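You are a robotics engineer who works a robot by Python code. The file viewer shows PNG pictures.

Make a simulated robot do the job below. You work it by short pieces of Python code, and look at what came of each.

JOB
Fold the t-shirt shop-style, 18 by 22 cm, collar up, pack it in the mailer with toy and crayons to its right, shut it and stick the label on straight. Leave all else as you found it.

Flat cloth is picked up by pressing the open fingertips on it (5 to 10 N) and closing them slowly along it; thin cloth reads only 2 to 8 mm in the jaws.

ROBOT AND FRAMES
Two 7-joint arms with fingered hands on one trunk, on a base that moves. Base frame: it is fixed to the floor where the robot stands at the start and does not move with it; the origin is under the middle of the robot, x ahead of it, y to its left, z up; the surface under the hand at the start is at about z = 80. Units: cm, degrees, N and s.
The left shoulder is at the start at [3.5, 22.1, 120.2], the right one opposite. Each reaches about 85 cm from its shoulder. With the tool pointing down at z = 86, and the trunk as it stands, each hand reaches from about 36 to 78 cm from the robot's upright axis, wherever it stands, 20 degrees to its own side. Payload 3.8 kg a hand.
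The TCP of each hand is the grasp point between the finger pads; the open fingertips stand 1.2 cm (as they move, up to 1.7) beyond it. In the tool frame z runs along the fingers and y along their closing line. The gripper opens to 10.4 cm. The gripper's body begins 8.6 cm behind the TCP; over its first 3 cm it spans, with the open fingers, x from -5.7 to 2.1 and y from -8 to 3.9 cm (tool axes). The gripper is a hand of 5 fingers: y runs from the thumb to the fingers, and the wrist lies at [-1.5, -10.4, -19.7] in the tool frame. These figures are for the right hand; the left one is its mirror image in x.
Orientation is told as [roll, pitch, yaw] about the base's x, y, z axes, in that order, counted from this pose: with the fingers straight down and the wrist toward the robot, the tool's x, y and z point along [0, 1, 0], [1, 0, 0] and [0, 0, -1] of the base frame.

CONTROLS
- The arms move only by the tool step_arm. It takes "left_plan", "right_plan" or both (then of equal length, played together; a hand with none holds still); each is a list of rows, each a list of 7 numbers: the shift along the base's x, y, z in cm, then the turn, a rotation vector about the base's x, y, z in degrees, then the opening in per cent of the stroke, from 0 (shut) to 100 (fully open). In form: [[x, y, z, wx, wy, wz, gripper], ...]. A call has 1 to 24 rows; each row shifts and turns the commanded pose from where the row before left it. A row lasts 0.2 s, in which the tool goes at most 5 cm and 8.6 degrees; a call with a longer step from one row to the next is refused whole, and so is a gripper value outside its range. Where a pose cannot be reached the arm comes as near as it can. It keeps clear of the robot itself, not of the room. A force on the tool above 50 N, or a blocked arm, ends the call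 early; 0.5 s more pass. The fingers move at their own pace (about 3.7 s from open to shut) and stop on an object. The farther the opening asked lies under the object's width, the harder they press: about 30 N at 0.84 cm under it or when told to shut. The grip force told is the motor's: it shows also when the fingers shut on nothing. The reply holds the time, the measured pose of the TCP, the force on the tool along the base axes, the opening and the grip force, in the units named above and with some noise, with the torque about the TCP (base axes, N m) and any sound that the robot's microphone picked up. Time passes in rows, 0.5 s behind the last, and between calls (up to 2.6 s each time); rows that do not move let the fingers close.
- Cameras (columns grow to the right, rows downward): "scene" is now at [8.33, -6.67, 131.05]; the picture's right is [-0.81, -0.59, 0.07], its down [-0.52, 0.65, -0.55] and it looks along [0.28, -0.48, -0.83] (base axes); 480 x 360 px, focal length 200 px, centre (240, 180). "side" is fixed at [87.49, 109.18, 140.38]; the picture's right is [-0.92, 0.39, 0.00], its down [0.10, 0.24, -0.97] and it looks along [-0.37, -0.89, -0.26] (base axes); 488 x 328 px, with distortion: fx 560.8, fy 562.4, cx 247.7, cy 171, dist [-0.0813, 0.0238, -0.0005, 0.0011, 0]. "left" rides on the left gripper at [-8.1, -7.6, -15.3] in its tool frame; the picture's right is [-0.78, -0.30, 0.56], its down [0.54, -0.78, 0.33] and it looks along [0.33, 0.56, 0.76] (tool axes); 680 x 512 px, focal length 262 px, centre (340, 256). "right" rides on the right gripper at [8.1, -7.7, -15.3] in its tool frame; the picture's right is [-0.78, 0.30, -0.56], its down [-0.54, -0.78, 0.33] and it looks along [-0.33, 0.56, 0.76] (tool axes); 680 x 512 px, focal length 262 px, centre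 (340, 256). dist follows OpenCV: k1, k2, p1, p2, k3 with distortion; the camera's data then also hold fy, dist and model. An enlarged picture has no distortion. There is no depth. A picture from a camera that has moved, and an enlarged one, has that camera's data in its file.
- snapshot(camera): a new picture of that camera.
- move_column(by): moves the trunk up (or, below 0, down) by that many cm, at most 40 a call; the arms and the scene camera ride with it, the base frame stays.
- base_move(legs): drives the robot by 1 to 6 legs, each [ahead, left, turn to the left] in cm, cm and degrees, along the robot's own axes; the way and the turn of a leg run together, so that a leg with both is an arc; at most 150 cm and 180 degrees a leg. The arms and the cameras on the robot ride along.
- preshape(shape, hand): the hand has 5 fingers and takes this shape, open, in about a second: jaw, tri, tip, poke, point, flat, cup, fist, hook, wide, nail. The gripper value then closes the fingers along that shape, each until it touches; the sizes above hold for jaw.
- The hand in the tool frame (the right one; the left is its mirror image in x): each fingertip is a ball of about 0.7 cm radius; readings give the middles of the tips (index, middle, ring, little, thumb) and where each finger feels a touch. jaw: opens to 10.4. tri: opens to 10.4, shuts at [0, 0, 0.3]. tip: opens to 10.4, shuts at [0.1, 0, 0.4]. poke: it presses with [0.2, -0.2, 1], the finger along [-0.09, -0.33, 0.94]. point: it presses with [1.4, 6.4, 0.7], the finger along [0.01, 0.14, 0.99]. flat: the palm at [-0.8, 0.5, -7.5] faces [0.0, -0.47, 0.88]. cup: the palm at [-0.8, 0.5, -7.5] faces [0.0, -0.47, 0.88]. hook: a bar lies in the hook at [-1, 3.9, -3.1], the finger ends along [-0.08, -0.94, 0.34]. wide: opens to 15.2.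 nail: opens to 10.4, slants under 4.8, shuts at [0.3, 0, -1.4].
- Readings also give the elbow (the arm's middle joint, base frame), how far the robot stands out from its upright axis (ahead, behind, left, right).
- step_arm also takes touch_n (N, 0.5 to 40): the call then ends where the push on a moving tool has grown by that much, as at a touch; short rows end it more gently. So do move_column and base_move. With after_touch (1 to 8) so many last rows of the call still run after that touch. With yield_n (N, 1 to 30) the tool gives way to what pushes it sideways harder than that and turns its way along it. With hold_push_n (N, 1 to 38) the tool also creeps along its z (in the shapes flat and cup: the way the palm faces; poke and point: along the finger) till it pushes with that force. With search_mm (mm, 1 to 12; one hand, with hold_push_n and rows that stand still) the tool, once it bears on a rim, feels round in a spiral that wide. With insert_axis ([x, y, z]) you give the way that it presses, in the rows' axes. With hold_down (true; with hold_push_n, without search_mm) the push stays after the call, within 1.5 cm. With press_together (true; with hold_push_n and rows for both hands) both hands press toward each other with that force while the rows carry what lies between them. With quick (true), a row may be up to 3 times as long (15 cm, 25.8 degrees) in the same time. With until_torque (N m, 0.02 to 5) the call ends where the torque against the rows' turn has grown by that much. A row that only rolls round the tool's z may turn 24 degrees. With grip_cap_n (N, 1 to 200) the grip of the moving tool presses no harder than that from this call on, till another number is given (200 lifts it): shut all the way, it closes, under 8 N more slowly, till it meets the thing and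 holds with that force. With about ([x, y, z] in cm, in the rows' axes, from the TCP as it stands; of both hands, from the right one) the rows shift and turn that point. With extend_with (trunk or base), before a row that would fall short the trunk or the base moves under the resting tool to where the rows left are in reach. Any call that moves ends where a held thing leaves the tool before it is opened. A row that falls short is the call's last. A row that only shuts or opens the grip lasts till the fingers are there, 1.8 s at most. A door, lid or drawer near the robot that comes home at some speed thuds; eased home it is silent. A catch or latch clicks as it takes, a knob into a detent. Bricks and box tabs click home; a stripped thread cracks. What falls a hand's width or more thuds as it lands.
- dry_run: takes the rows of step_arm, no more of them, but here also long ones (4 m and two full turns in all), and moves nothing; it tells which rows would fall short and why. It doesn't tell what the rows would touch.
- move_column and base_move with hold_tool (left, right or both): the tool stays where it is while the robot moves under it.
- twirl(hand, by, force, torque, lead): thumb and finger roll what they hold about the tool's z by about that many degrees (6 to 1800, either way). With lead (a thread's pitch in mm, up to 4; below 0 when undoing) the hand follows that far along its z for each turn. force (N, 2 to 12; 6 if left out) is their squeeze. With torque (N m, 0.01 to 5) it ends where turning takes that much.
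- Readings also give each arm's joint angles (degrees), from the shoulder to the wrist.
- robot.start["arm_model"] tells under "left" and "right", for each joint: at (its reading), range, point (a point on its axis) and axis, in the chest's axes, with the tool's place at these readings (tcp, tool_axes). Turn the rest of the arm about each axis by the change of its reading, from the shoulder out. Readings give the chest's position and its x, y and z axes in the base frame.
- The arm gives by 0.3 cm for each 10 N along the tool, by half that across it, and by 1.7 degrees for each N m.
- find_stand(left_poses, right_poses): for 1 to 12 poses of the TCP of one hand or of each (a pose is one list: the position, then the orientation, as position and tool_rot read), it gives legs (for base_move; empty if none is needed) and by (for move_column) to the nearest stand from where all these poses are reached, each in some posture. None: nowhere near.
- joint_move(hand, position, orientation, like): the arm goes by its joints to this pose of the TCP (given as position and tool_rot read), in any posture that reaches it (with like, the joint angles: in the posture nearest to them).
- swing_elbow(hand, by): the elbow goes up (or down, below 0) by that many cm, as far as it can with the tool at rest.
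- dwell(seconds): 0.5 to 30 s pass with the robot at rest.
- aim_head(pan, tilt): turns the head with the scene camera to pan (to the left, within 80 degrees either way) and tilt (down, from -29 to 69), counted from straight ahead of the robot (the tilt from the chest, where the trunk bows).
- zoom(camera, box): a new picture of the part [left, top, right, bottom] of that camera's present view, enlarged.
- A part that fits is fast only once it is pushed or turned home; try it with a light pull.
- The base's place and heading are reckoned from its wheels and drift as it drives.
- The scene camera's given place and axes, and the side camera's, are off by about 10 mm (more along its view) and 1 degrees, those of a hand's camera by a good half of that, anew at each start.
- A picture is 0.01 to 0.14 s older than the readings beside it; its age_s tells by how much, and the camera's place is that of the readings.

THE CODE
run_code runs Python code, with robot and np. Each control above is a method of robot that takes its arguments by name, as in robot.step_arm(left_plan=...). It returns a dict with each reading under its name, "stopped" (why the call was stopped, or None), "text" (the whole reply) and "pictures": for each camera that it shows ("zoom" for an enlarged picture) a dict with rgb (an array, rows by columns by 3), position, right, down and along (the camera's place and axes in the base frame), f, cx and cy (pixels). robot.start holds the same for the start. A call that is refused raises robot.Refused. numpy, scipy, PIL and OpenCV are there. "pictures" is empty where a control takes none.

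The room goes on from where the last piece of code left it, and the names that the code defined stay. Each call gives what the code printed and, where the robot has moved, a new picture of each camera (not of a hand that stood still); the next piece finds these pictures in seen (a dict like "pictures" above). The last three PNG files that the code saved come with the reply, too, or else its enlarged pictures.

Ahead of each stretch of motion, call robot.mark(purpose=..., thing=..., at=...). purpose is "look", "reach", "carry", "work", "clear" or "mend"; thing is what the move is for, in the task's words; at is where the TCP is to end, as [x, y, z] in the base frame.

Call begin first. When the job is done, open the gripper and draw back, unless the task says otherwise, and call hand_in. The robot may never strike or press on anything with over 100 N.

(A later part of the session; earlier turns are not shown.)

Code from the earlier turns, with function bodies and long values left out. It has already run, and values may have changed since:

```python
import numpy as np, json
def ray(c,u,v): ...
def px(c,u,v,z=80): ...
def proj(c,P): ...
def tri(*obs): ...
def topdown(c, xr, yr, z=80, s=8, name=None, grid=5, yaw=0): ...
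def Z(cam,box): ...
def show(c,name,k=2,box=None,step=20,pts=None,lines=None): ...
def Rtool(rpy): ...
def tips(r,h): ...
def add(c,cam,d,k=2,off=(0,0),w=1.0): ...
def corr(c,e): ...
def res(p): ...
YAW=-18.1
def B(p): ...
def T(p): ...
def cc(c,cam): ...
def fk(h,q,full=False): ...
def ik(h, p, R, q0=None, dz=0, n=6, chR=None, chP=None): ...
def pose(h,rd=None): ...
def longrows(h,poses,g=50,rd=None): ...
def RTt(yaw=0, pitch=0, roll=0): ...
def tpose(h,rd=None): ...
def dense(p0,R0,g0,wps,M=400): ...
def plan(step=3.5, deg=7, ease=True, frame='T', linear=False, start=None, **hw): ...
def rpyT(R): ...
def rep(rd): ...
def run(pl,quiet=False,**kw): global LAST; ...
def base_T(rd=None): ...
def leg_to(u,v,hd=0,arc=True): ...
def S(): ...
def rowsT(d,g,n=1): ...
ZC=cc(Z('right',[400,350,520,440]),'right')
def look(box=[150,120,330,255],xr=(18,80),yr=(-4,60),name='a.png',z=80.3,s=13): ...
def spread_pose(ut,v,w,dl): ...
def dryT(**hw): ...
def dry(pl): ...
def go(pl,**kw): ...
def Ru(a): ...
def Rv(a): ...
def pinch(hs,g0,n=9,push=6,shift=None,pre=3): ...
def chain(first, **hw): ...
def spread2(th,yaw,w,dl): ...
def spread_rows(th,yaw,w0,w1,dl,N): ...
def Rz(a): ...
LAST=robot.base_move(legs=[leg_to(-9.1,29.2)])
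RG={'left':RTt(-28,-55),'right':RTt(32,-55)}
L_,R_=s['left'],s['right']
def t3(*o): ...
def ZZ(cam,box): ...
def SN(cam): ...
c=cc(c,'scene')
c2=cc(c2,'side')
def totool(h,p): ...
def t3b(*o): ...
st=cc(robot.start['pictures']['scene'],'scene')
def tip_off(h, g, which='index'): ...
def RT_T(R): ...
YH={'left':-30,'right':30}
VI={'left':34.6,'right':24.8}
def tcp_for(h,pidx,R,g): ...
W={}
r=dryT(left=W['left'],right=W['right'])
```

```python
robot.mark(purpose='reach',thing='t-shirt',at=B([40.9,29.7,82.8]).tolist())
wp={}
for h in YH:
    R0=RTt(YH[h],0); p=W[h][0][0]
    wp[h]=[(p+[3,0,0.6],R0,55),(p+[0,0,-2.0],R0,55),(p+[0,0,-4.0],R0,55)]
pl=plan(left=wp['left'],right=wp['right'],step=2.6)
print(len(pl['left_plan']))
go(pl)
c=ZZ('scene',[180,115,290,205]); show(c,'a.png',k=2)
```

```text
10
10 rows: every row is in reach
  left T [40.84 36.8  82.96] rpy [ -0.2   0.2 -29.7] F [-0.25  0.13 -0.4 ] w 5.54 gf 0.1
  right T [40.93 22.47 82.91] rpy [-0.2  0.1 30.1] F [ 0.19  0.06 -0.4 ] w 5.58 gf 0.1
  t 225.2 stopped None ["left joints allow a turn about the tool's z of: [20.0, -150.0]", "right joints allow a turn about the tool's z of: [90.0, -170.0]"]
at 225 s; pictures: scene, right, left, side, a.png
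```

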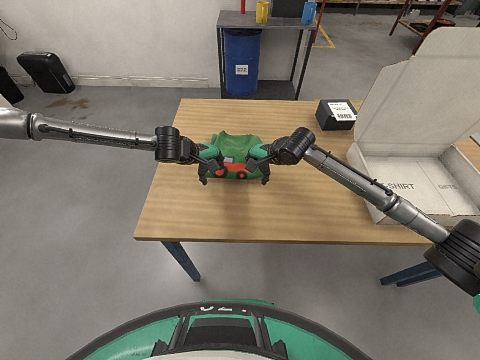

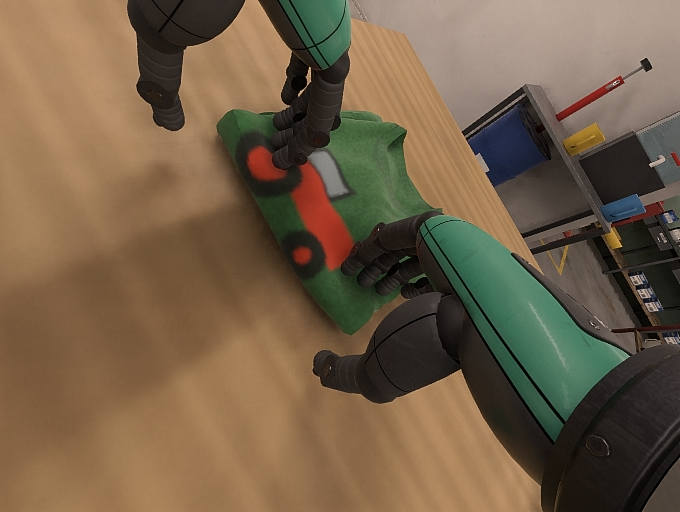

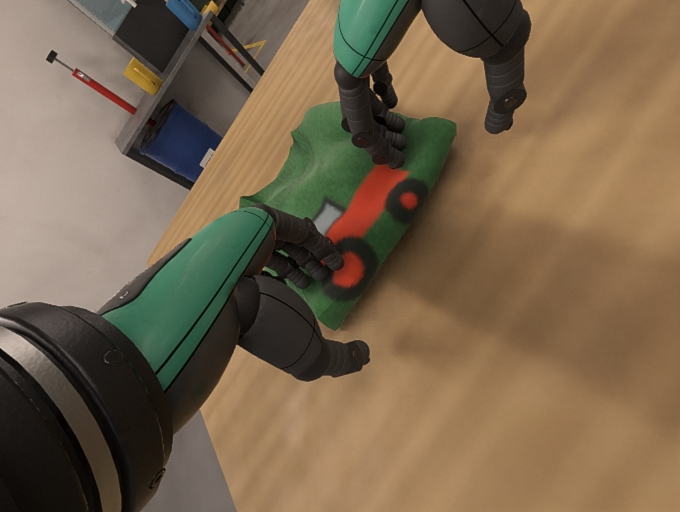

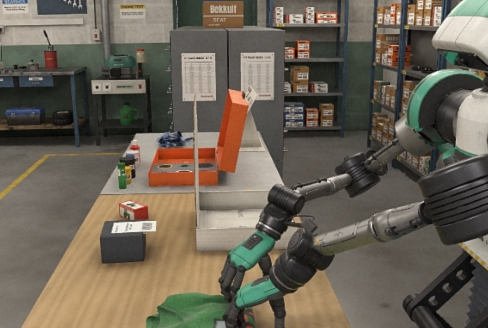

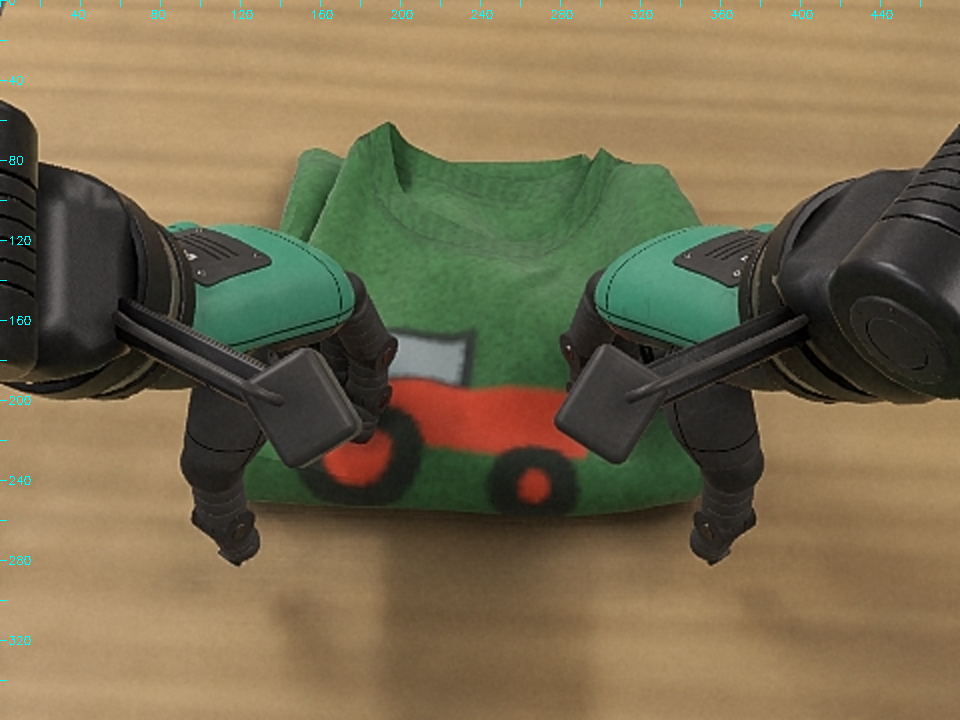

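```python
robot.mark(purpose='work',thing='t-shirt',at=B([23,29.7,81.6]).tolist())
rows=rowsT([0,0,-0.45],55,2)+rowsT([0,0,0],55,3)
for d in [0.5,1.0,1.5,2,2,2,2,2,2,1.5,1.0,0.5]: rows+=rowsT([-d,0,0],55,1)
pl={'left_plan':rows,'right_plan':rows}
go(pl,hold_push_n=4)
c=ZZ('scene',[170,160,300,260]); show(c,'a.png',k=2)
```

```text
17 rows: every row is in reach
  left T [22.95 36.78 81.72] rpy [  0.   -0.2 -29.6] F [1.24 0.4  4.9 ] w 5.76 gf 0.2
  right T [22.94 22.52 81.85] rpy [-0.4 -0.5 30.1] F [1.8  0.27 4.7 ] w 5.66 gf 0.1
  t 229.0 stopped None ["left joints allow a turn about the tool's z of: [40.0, -100.0]", "right joints allow a turn about the tool's z of: [80.0, -240.0]"]
at 229 s; pictures: scene, right, left, side, a.png
```

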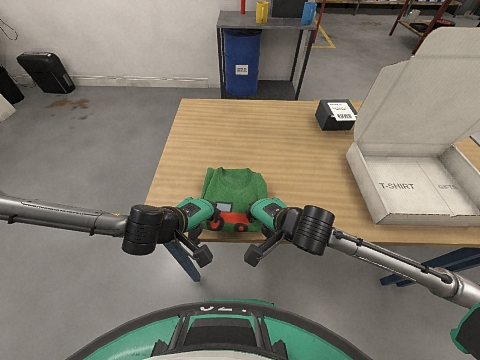

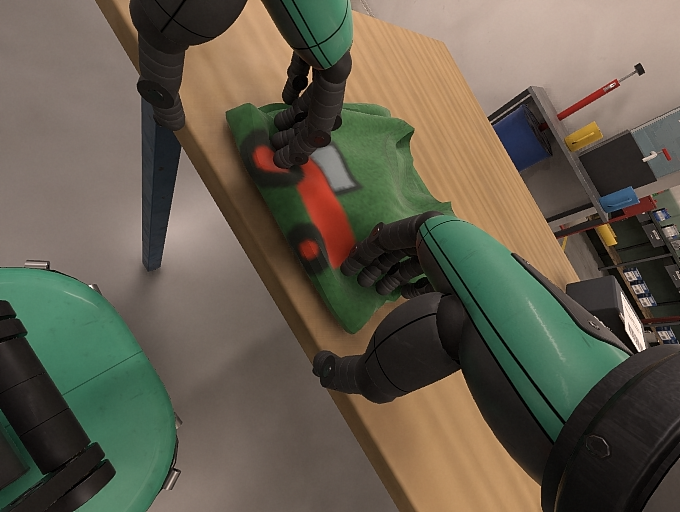

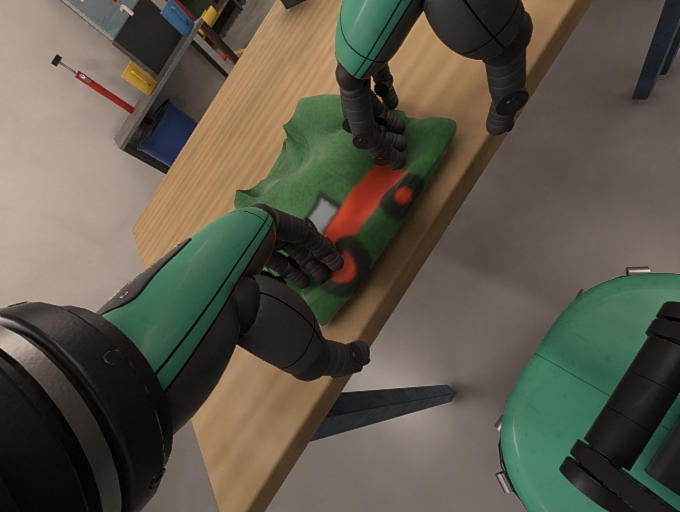

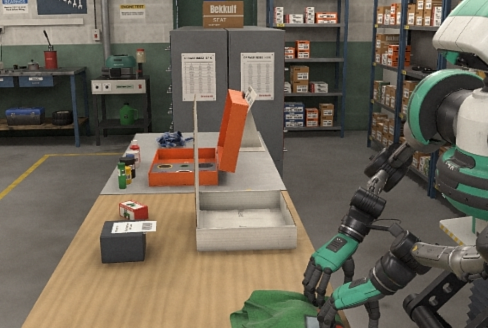

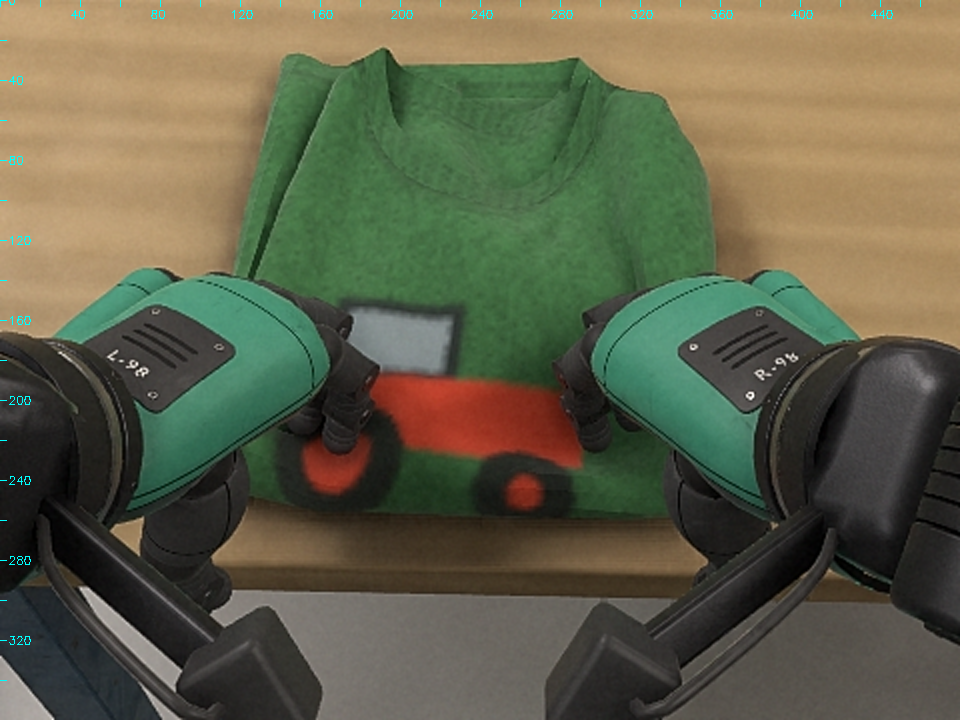

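```python
s=S(); L_,R_=s['left'],s['right']
import cv2
def overlay(c,lines,name,k=2):
    show(c,name,k=k,step=40,lines=lines)
ln=[(B([21.2,v,79.7]),B([21.2,v+5,79.7])) for v in range(10,50,5)]
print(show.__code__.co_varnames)
topdown(L_,(16,30),(16,44),z=79.7,s=30,name='a.png',grid=1,yaw=YAW)
topdown(R_,(16,30),(16,44),z=79.7,s=30,name='b.png',grid=1,yaw=YAW)
print(t3((L_,456,122),(R_,352,333)), t3((L_,325,324),(R_,226,112)))
for h in YH: print(h,np.round(T(np.array(tips(LAST,h))),2))
```

```text
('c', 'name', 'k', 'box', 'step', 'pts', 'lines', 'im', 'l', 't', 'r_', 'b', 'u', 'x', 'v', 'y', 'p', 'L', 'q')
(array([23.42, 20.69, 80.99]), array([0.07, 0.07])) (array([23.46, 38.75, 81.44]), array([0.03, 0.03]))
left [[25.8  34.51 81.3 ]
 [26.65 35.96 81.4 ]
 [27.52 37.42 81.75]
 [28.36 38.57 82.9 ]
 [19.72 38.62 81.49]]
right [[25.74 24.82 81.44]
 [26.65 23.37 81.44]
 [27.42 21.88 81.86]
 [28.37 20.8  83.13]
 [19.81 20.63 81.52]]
at 229 s; pictures: a.png, b.png
```

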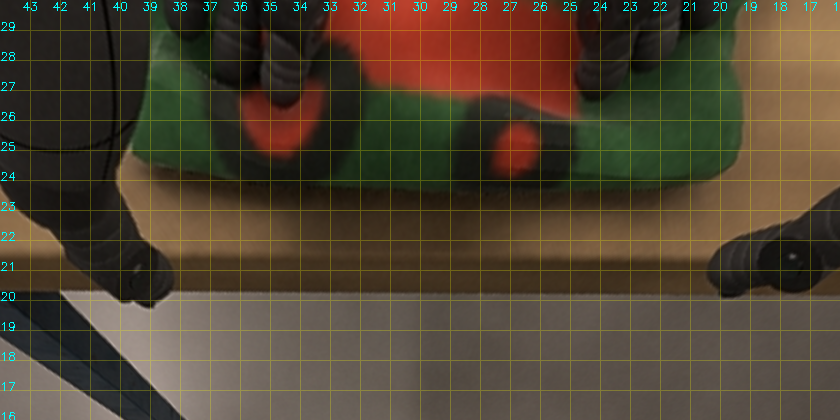

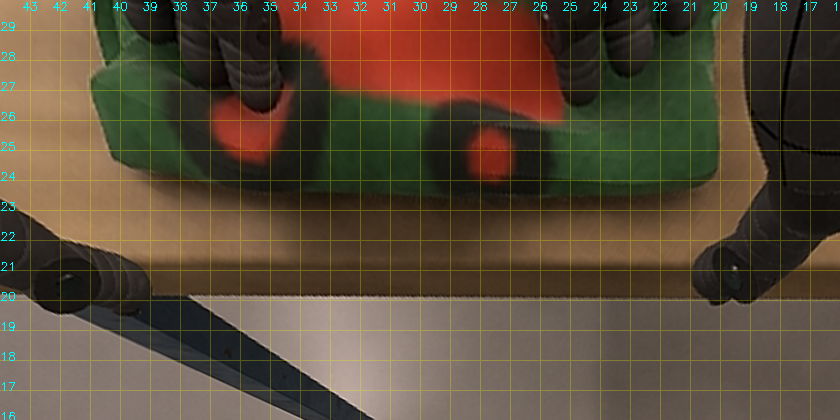

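```python
robot.mark(purpose='work',thing='t-shirt',at=B([18.15,29.7,81.7]).tolist())
rows=[]
for d in [0.5,1.0,1.3,1.1,0.6,0.3]: rows+=rowsT([-d,0,0],55,1)
go({'left_plan':rows,'right_plan':rows},hold_push_n=3.5)
IDX={h:T(np.array(tips(LAST,h)))[0] for h in YH}; print(IDX)
robot.mark(purpose='reach',thing='t-shirt',at=B([19.1,29.7,79.1]).tolist())
wp={}
for h in YH:
    q=np.array([20.85,IDX[h][1],81.85 if h=='left' else 81.8])
    wp[h]=[(tcp_for(h,q,RTt(YH[h],p),g),RTt(YH[h],p),g) for p,g in [(-5,55),(-20,55),(-38,54),(-55,48)]]
pl=plan(left=wp['left'],right=wp['right'],step=2,deg=6.5); print(len(pl['left_plan']))
go(pl,touch_n=8)
for h in YH: print(h,np.round(T(np.array(tips(LAST,h))),2))
```

```text
6 rows: every row is in reach
  left T [18.06 36.79 81.75] rpy [  0.    0.  -29.7] F [ 0.54 -0.03  2.6 ] w 5.81 gf 0.1
  right T [18.17 22.52 81.87] rpy [-0.3 -0.5 30. ] F [1.3  0.21 4.2 ] w 5.69 gf 0.1
  t 230.8 stopped None ["left joints allow a turn about the tool's z of: [50.0, -60.0]", "right joints allow a turn about the tool's z of: [80.0, -260.0]"]
{'left': array([20.84, 34.5 , 81.36]), 'right': array([21.08, 24.84, 81.46])}
10
10 rows: every row is in reach
  left T [19.16 36.04 79.31] rpy [  0.2 -55.  -30.5] F [-0.35  0.1  -0.5 ] w 4.97 gf 0.1
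  right T [19.12 23.23 79.24] rpy [  0.4 -54.4  29.5] F [-0.98  0.1   0.8 ] w 4.95 gf 0.1
  t 233.3 stopped None ["left joints allow a turn about the tool's z of: [90.0, -10.0]", "right joints allow a turn about the tool's z of: [0.0, -260.0]"]
left [[20.74 34.43 81.69]
 [21.59 35.9  81.67]
 [22.19 37.42 82.07]
 [22.19 39.26 82.84]
 [17.71 36.94 76.44]]
right [[20.69 24.8  81.58]
 [21.51 23.38 81.55]
 [22.17 21.87 81.88]
 [22.19 19.95 82.7 ]
 [17.65 22.39 76.45]]
at 233 s; pictures: scene, right, left, side
```

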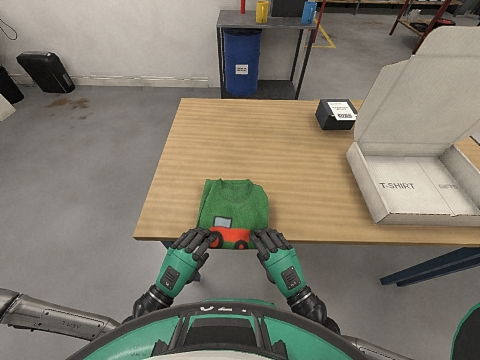

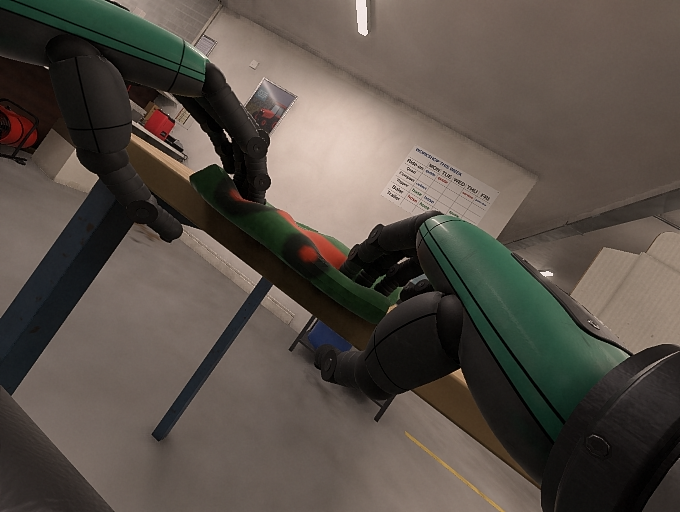

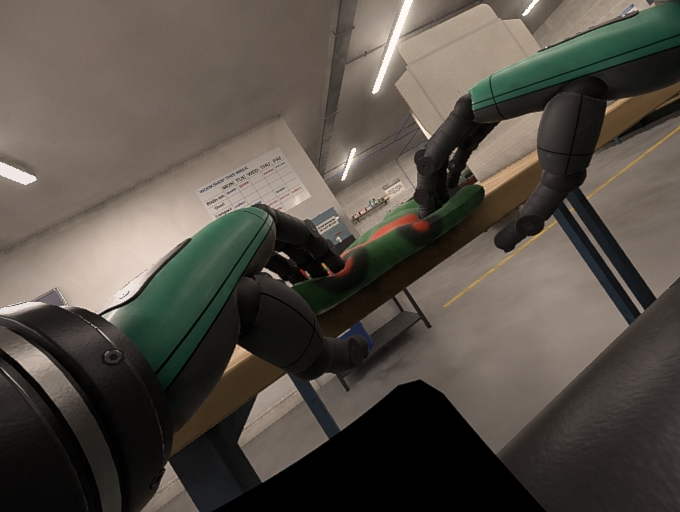

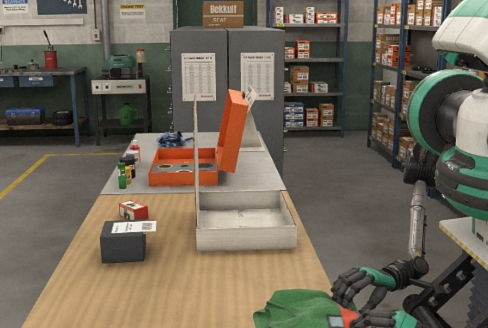

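```python
robot.mark(purpose='reach',thing='t-shirt',at=B([20.2,29.7,81.0]).tolist())
pl={}
for h in YH:
    y=RTt(YH[h],-55)[:,1]
    rows=[]
    for g in np.linspace(48,8,9)[1:]:
        rows+=rowsT(y*(40*0.104/2/8),float(g),1)
    rows+=rowsT(y*0.1,3,1)+rowsT([0,0,0],0,1)
    pl[h+'_plan']=rows
go(pl)
for h in YH: print(h,np.round(T(np.array(tips(LAST,h))),2))
print([l for l in LAST['text'].split('\n') if 'touch' in l])
c=ZZ('scene',[170,165,300,265]); show(c,'a.png',k=2)
```

```text
10 rows: every row is in reach
  left T [20.25 35.42 81.14] rpy [  0.3 -55.1 -30.7] F [ 0.03 -0.41  2.8 ] w 0.0 gf 30.5
  right T [20.24 23.87 81.13] rpy [  0.3 -54.6  29.6] F [-0.12  1.01  3.5 ] w 0.49 gf 29.8
  t 236.7 stopped None ["left joints allow a turn about the tool's z of: [90.0, -20.0]", "right joints allow a turn about the tool's z of: [20.0, -260.0]"]
left [[20.82 34.4  81.52]
 [21.54 35.77 81.35]
 [21.91 37.72 81.24]
 [21.6  39.48 81.91]
 [20.06 35.55 80.07]]
right [[20.86 24.97 81.83]
 [21.66 23.31 81.81]
 [22.07 21.76 81.69]
 [21.74 19.94 82.32]
 [19.96 23.8  80.66]]
[]
at 237 s; pictures: scene, right, left, side, a.png
```

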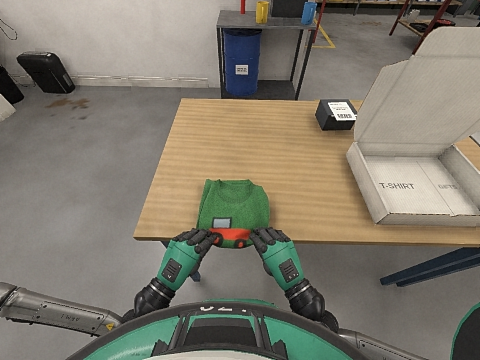

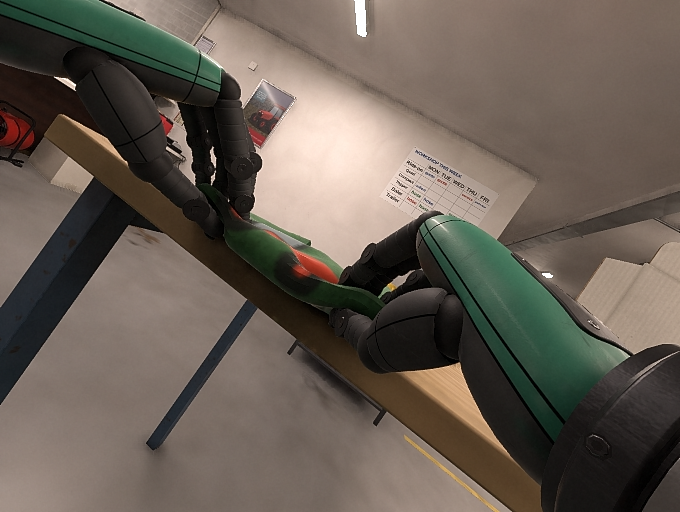

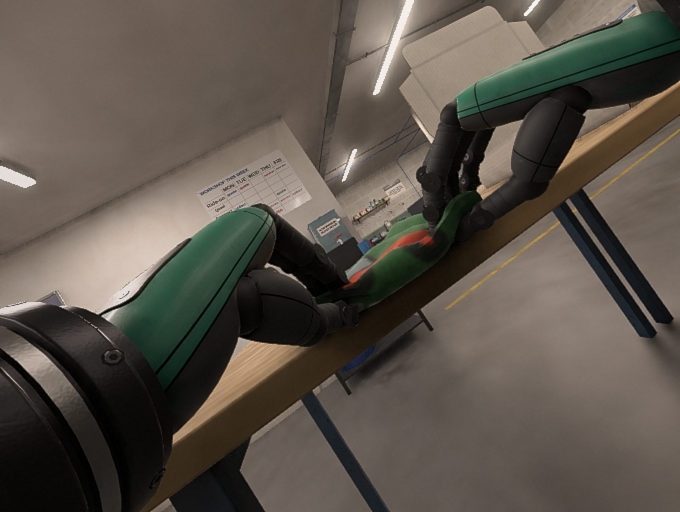

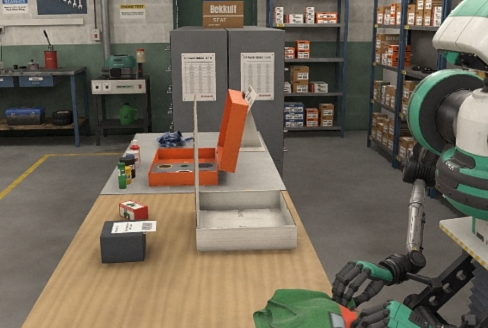

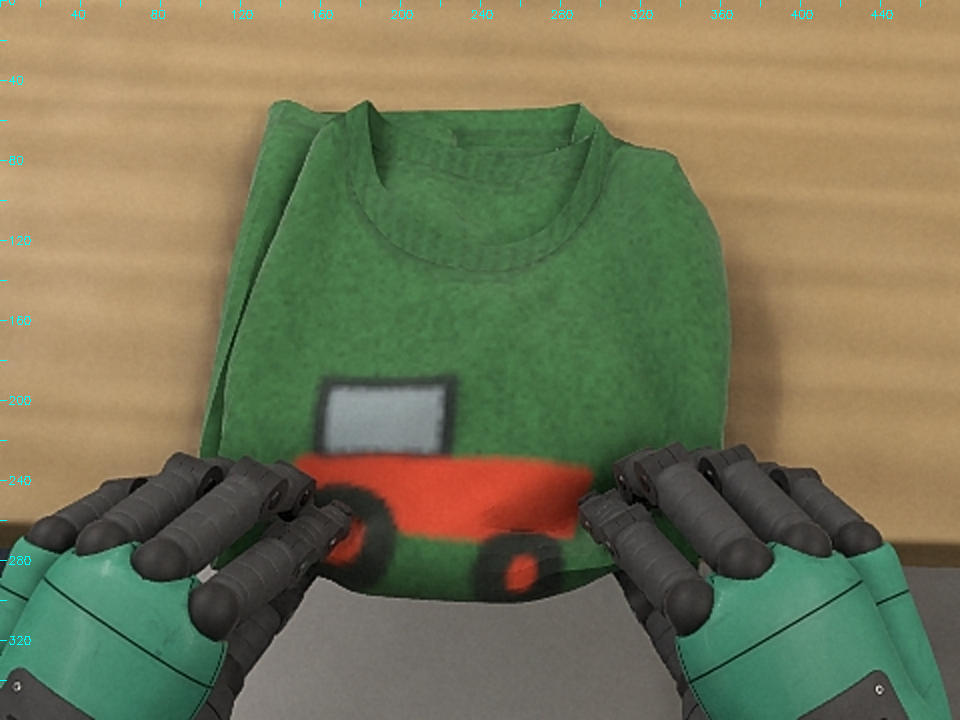

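```python
VL=tpose('left')[0][1]; VR=tpose('right')[0][1]; print(VL,VR)
robot.mark(purpose='carry',thing='t-shirt',at=B([40,29.7,110]).tolist())
path=[(20.3,85,-55),(22,92,-52),(26.5,99.5,-48),(33,106,-45),(40,110,-45)]
wp={h:[([u,{'left':VL,'right':VR}[h],z],RTt(YH[h],p),0) for u,z,p in path] for h in YH}
pl=plan(left=wp['left'],right=wp['right'],step=2.3); print(len(pl['left_plan']))
go(pl)
c=ZZ('scene',[150,60,330,195]); show(c,'a.png',k=2)
c2=ZZ('side',[160,150,400,328]); show(c2,'b.png',k=2)
```

```text
35.423082728298354 23.867984848354656
18
18 rows: left hand would fall short: row 7, 8, 9, 10, 11, 12, 13, 14 (row 7: joint 4 at its end (1 is at the shoulder); short by 1.7 cm and 1.0 degrees; another posture of the arm reaches the last pose; with extend_with the robot looks for a place from which the rows are in reach)
right hand would fall short: row 7, 8, 9, 10, 11, 12, 13, 14 (row 7: joint 4 at its end (1 is at the shoulder); short by 1.2 cm and 1.0 degrees; another posture of the arm reaches the last pose; with extend_with the robot looks for a place from which the rows are in reach)
Traceback (most recent call last):
  File "code102", line 6, in <module>
    go(pl)
    ~~^^^^
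  File "code40", line 16, in go
    assert dry(pl),'not run'
           ~~~^^^^
AssertionError: not run
at 237 s; pictures: scene, side
```

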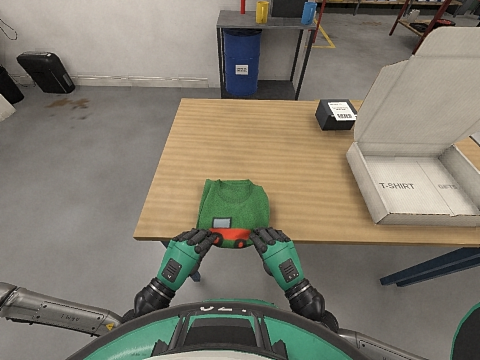

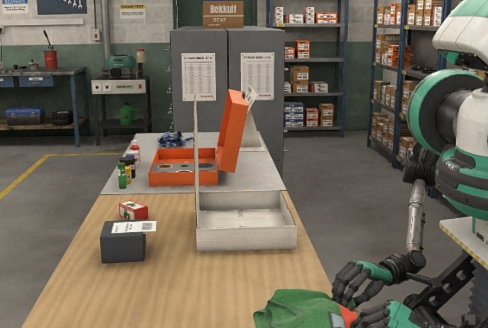

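```python
def liftplan(path,step=2.3):
    wp={h:[([u,{'left':VL,'right':VR}[h],z],RTt(YH[h],p),0) for u,z,p in path] for h in YH}
    return plan(left=wp['left'],right=wp['right'],step=step)
path=[(20.6,84,-54),(25.5,89.5,-48),(31.5,95.5,-42),(38,102.5,-40),(43,110,-40)]
pl=liftplan(path); print(len(pl['left_plan']))
if dry(pl):
    robot.mark(purpose='carry',thing='t-shirt',at=B([43,29.7,110]).tolist())
    run(pl)
    c=ZZ('scene',[150,50,330,185]); show(c,'a.png',k=2)
    c2=ZZ('side',[130,150,370,328]); show(c2,'b.png',k=2)
```

```text
18
18 rows: every row is in reach
  left T [ 43.04  35.35 109.88] rpy [ -0.2 -39.8 -29.8] F [-0.03  0.1  -1.1 ] w 0.0 gf 30.3
  right T [ 42.96  23.92 109.91] rpy [ -0.4 -39.9  30.7] F [-0.31  0.63 -0.5 ] w 0.39 gf 29.8
  t 240.7 stopped None ["left joints allow a turn about the tool's z of: [330.0, -120.0]", "right joints allow a turn about the tool's z of: [80.0, -30.0]"]
at 242 s; pictures: scene, right, left, side, a.png, b.png
```

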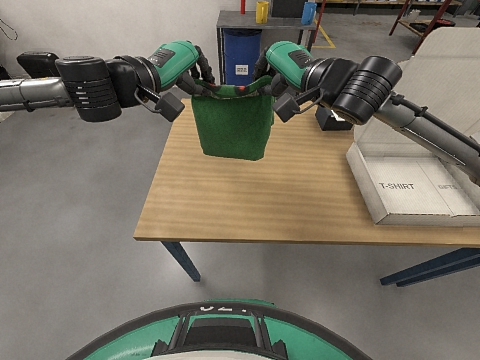

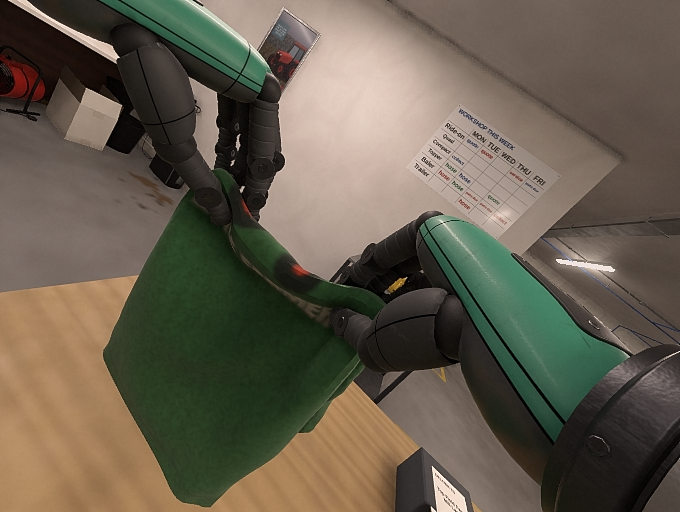

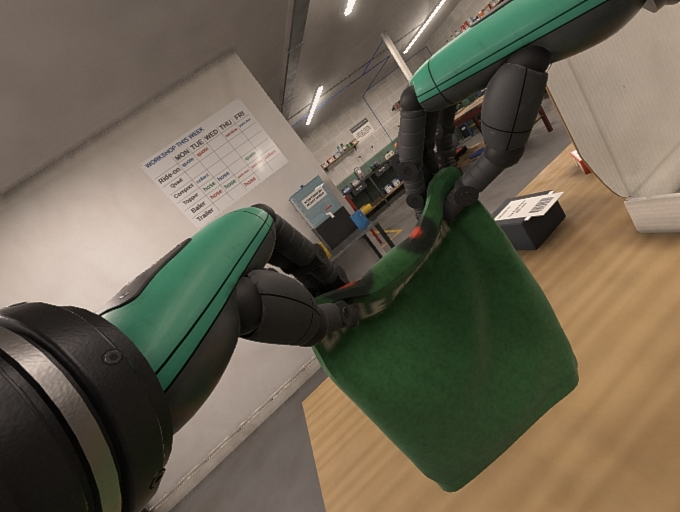

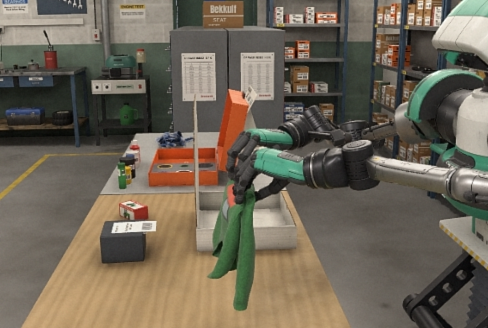

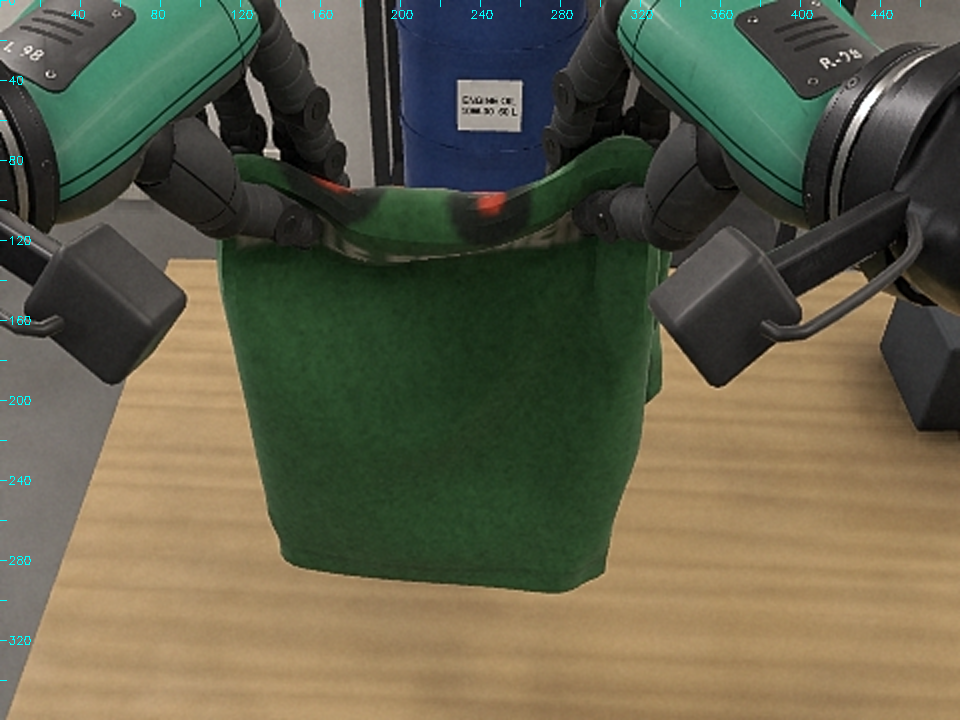

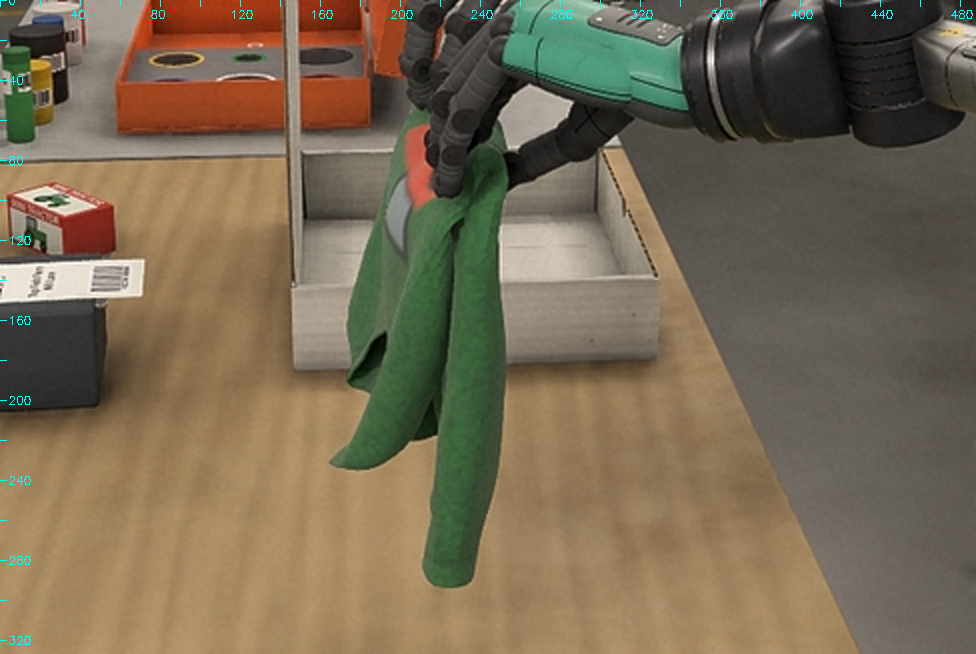

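```python
s=S(); L_,R_=s['left'],s['right']
print('hem L',t3((L_,449,491),(R_,104,358),(c,143,282)))
print('hem L side',t3((L_,449,491),(c2,228,293)))
print('hem R',t3((L_,578,386),(R_,208,506),(c,285,296)))
def at_v(c,u,v,vv):
    o=T(np.array(c['position'])); p=T(px(c,u,v,80)) if px(c,u,v,80) is not None else None
    t=(vv-o[1])/(p[1]-o[1]); return np.round(o+t*(p-o),2)
print('collar tip L',at_v(c2,166,231,34.5),'collar R',at_v(c2,175,190,24.5))
print(base_T(), leg_to(-9.3,-24.4))
```

```text
hem L (array([45.03, 39.1 , 86.78]), array([0.52, 0.3 , 0.24]))
hem L side (array([43.96, 38.78, 89.16]), array([0.05, 0.05]))
hem R (array([44.52, 21.8 , 85.  ]), array([0.54, 0.95, 0.8 ]))
collar tip L [49.91 34.5  93.95] collar R [48.9  24.5  94.01]
[-9.3  29.39  0.4 ] [-0.19, -53.79, -0.4]
at 242 s; pictures: none, as the robot has not moved
```

```python
def at_u(c,u,v,uu):
    o=T(np.array(c['position'])); d=np.array(c['along'])+np.array(c['right'])*(u-c['cx'])/c['f']+np.array(c['down'])*(v-c['cy'])/c['f']
    d=T(d); t=(uu-o[0])/d[0]; return np.round(o+t*d,2)
def at_v(c,u,v,vv):
    o=T(np.array(c['position'])); d=np.array(c['along'])+np.array(c['right'])*(u-c['cx'])/c['f']+np.array(c['down'])*(v-c['cy'])/c['f']
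    d=T(d); t=(vv-o[1])/d[1]; return np.round(o+t*d,2)
for uu in (43,44,45):
    print(uu,at_u(c,143,282,uu),at_u(c,283,296,uu),at_u(c,303,286,uu),'|',at_u(L_,449,491,uu),at_u(L_,578,386,uu),'|',at_u(R_,106,362,uu),at_u(R_,208,506,uu),at_u(R_,185,503,uu))
a=ZZ('side',[170,60,330,260]); show(a,'a.png',k=2)
a2=ZZ('scene',[300,0,480,300]); show(a2,'b.png',k=2)
```

```text
43 [43.   38.75 88.6 ] [43.   23.02 86.7 ] [43.   20.92 88.39] | [43.   38.64 90.63] [43.   22.63 86.51] | [43.   37.25 89.33] [43.   21.25 88.44] [43.   22.83 86.44]
44 [44.   39.01 87.56] [44.   22.9  85.61] [44.   20.75 87.35] | [44.   38.77 89.18] [44.   21.86 84.82] | [44.   38.05 87.74] [44.   21.12 86.8 ] [44.   22.79 84.69]
45 [45.   39.27 86.52] [45.   22.78 84.53] [45.   20.58 86.3 ] | [45.   38.89 87.72] [45.   21.09 83.13] | [45.   38.84 86.16] [45.   20.98 85.16] [45.   22.75 82.94]
at 243 s; pictures: a.png, b.png
```

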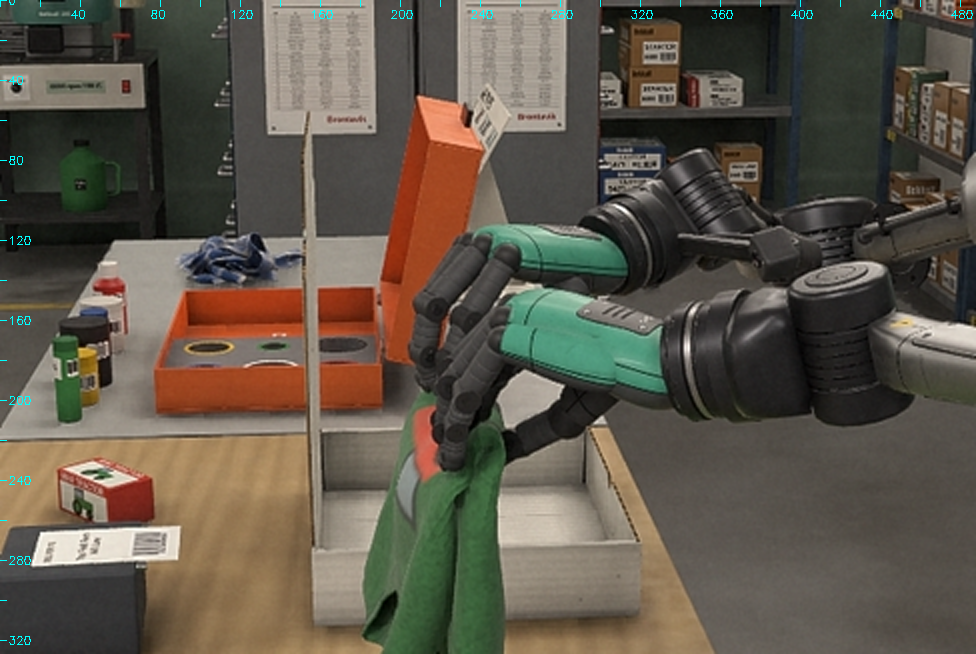

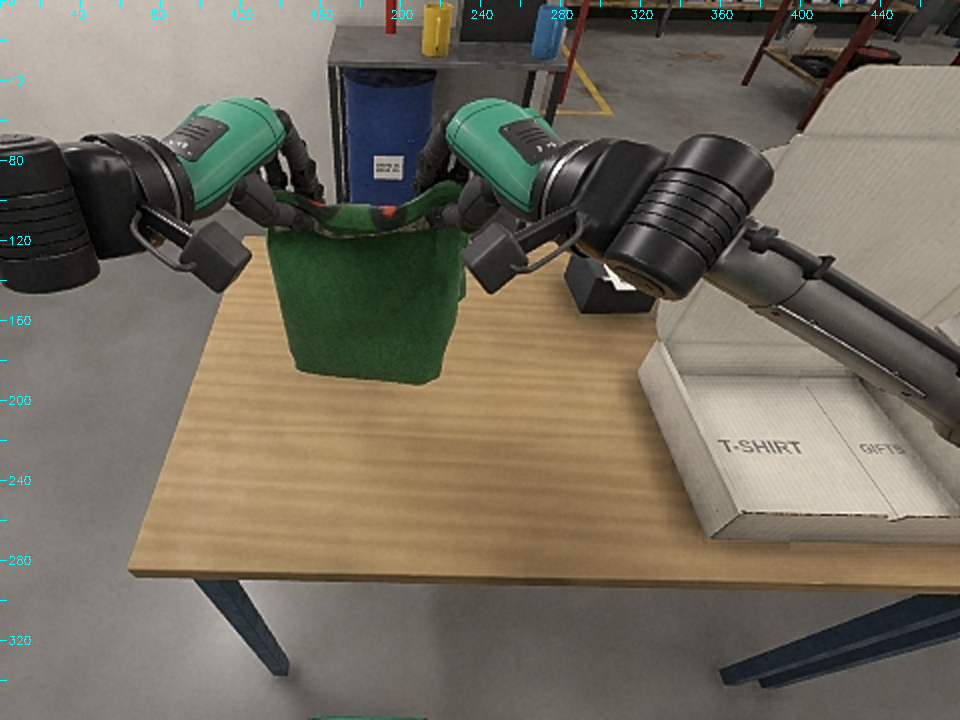

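```python
p1=T(px(a,78,207,79.7)); p2=T(px(a,191,205,79.7)); print(np.round(p1,1),np.round(p2,1))
v0=p1[1]
for n,(u,v) in dict(lidtop=(240,73),lidtop2=(208,50),tag=(256,60),lidbot=(215,185)).items(): print(n,at_v(a,u,v,v0),at_v(a,u,v,v0-15))
print('elbows',np.round(T(np.array(LAST['right_elbow'])),1),np.round(T(np.array(LAST['left_elbow'])),1),LAST['stands out'] if 'stands out' in LAST else [k for k in LAST])
for n,(u,v) in dict(gfe=(304,214),gfar=(0,219)).items(): print(n,np.round(T(px(a,u,v,79.7)),1))
```

```text
[ 71.7 -71.7  79.7] [ 46.1 -71.2  79.7]
lidtop [ 34.79 -71.74 109.72] [ 33.72 -86.74 107.46]
lidtop2 [ 41.8  -71.74 114.87] [ 41.25 -86.74 113.  ]
tag [ 31.25 -71.74 112.55] [ 29.92 -86.74 110.5 ]
lidbot [ 40.57 -71.74  84.18] [ 39.94 -86.74  80.01]
elbows [ 10.1 -15.  108.8] [ 10.3  75.7 121.9] [56.0, 39.0, 53.0, 52.0]
gfe [ 21.4 -62.3  79.7]
gfar [ 87.8 -64.   79.7]
at 243 s; pictures: none, as the robot has not moved
```

```python
robot.mark(purpose='carry',thing='t-shirt',at=B([43,-24.1,112.5]).tolist())
go(liftplan([(43,112.5,-40)],step=1.2))
LAST=robot.base_move(legs=[leg_to(-9.3,-24.3)]); rep(LAST); print(base_T())
c=ZZ('scene',[130,20,350,260]); show(c,'a.png',k=2)
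c2=ZZ('side',[170,110,330,260]); show(c2,'b.png',k=2)
```

```text
4 rows: every row is in reach
  left T [ 43.    35.46 112.51] rpy [ -0.2 -39.9 -29.8] F [-0.   -0.32 -0.9 ] w 0.0 gf 29.8
  right T [ 43.07  23.79 112.45] rpy [  0.1 -40.1  29.8] F [-0.6   0.86 -0.5 ] w 0.38 gf 30.0
  t 244.3 stopped None ["left joints allow a turn about the tool's z of: [40.0, -120.0]", "right joints allow a turn about the tool's z of: [80.0, -220.0]"]
  left T [ 42.78 -20.35 112.54] rpy [ -0.3 -39.9 -30.8] F [-0.41 -0.03 -0.7 ] w 0.0 gf 29.8
  right T [ 42.61 -32.06 112.43] rpy [  0.1 -40.1  28.8] F [-0.28  0.86 -0.4 ] w 0.38 gf 29.3
  t 248.3 stopped None []
[ -9.58 -25.98  -1.  ]
at 250 s; pictures: scene, right, left, side, a.png, b.png
```

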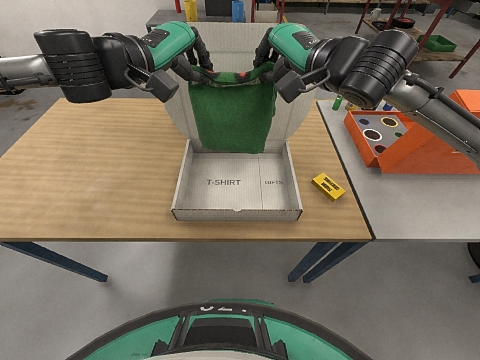

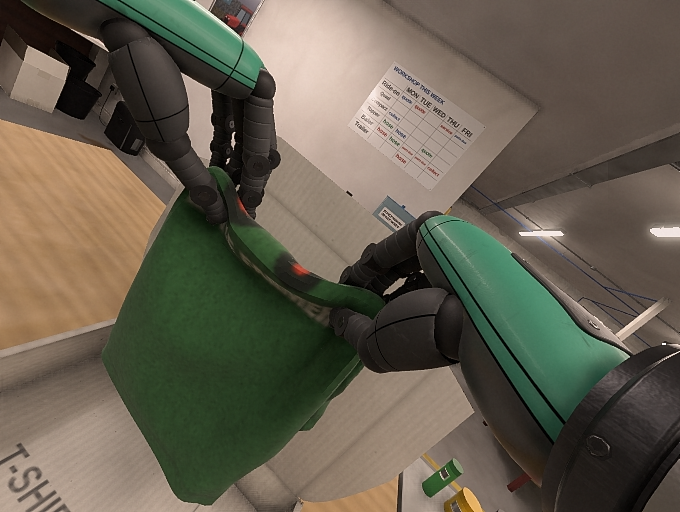

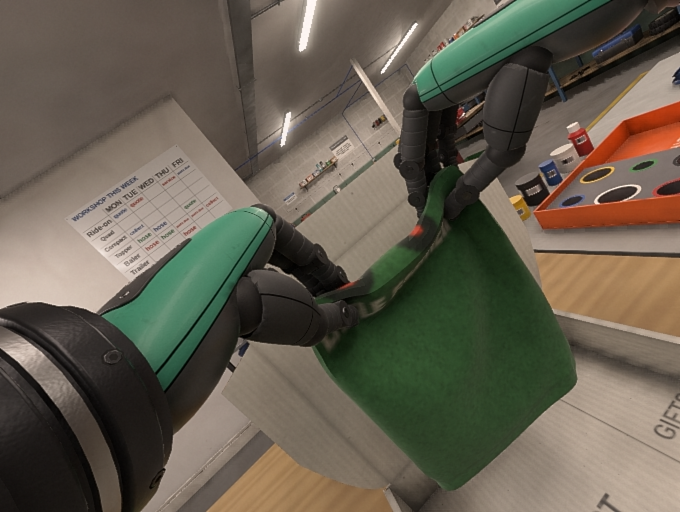

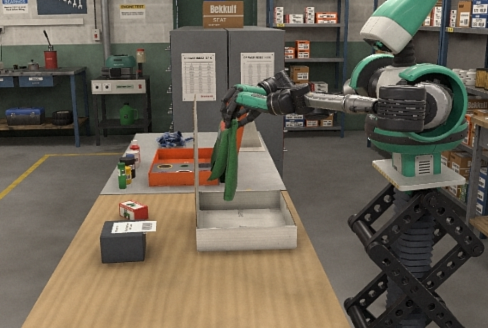

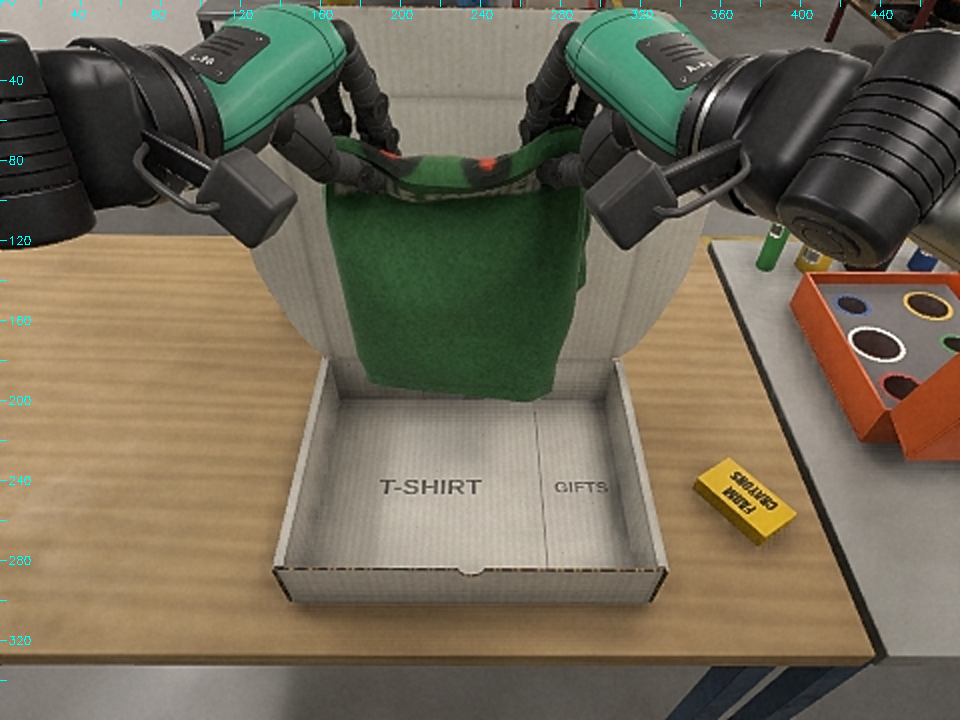

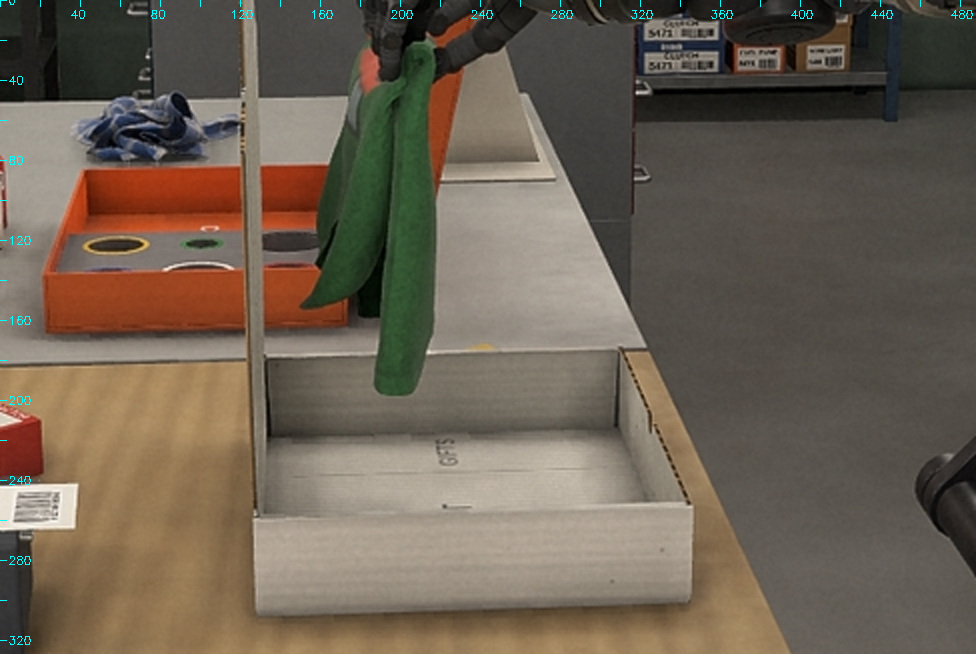

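```python
cb=ZZ('scene',[165,125,315,237]); show(cb,'a.png',k=2.5,step=20)
topdown(cb,(20,58),(-50,-4),z=86.1,s=22,name='b.png',grid=2,yaw=YAW)
print(cb['rgb'].shape)
```

```text
(360, 480, 3)
at 254 s; pictures: a.png, b.png
```

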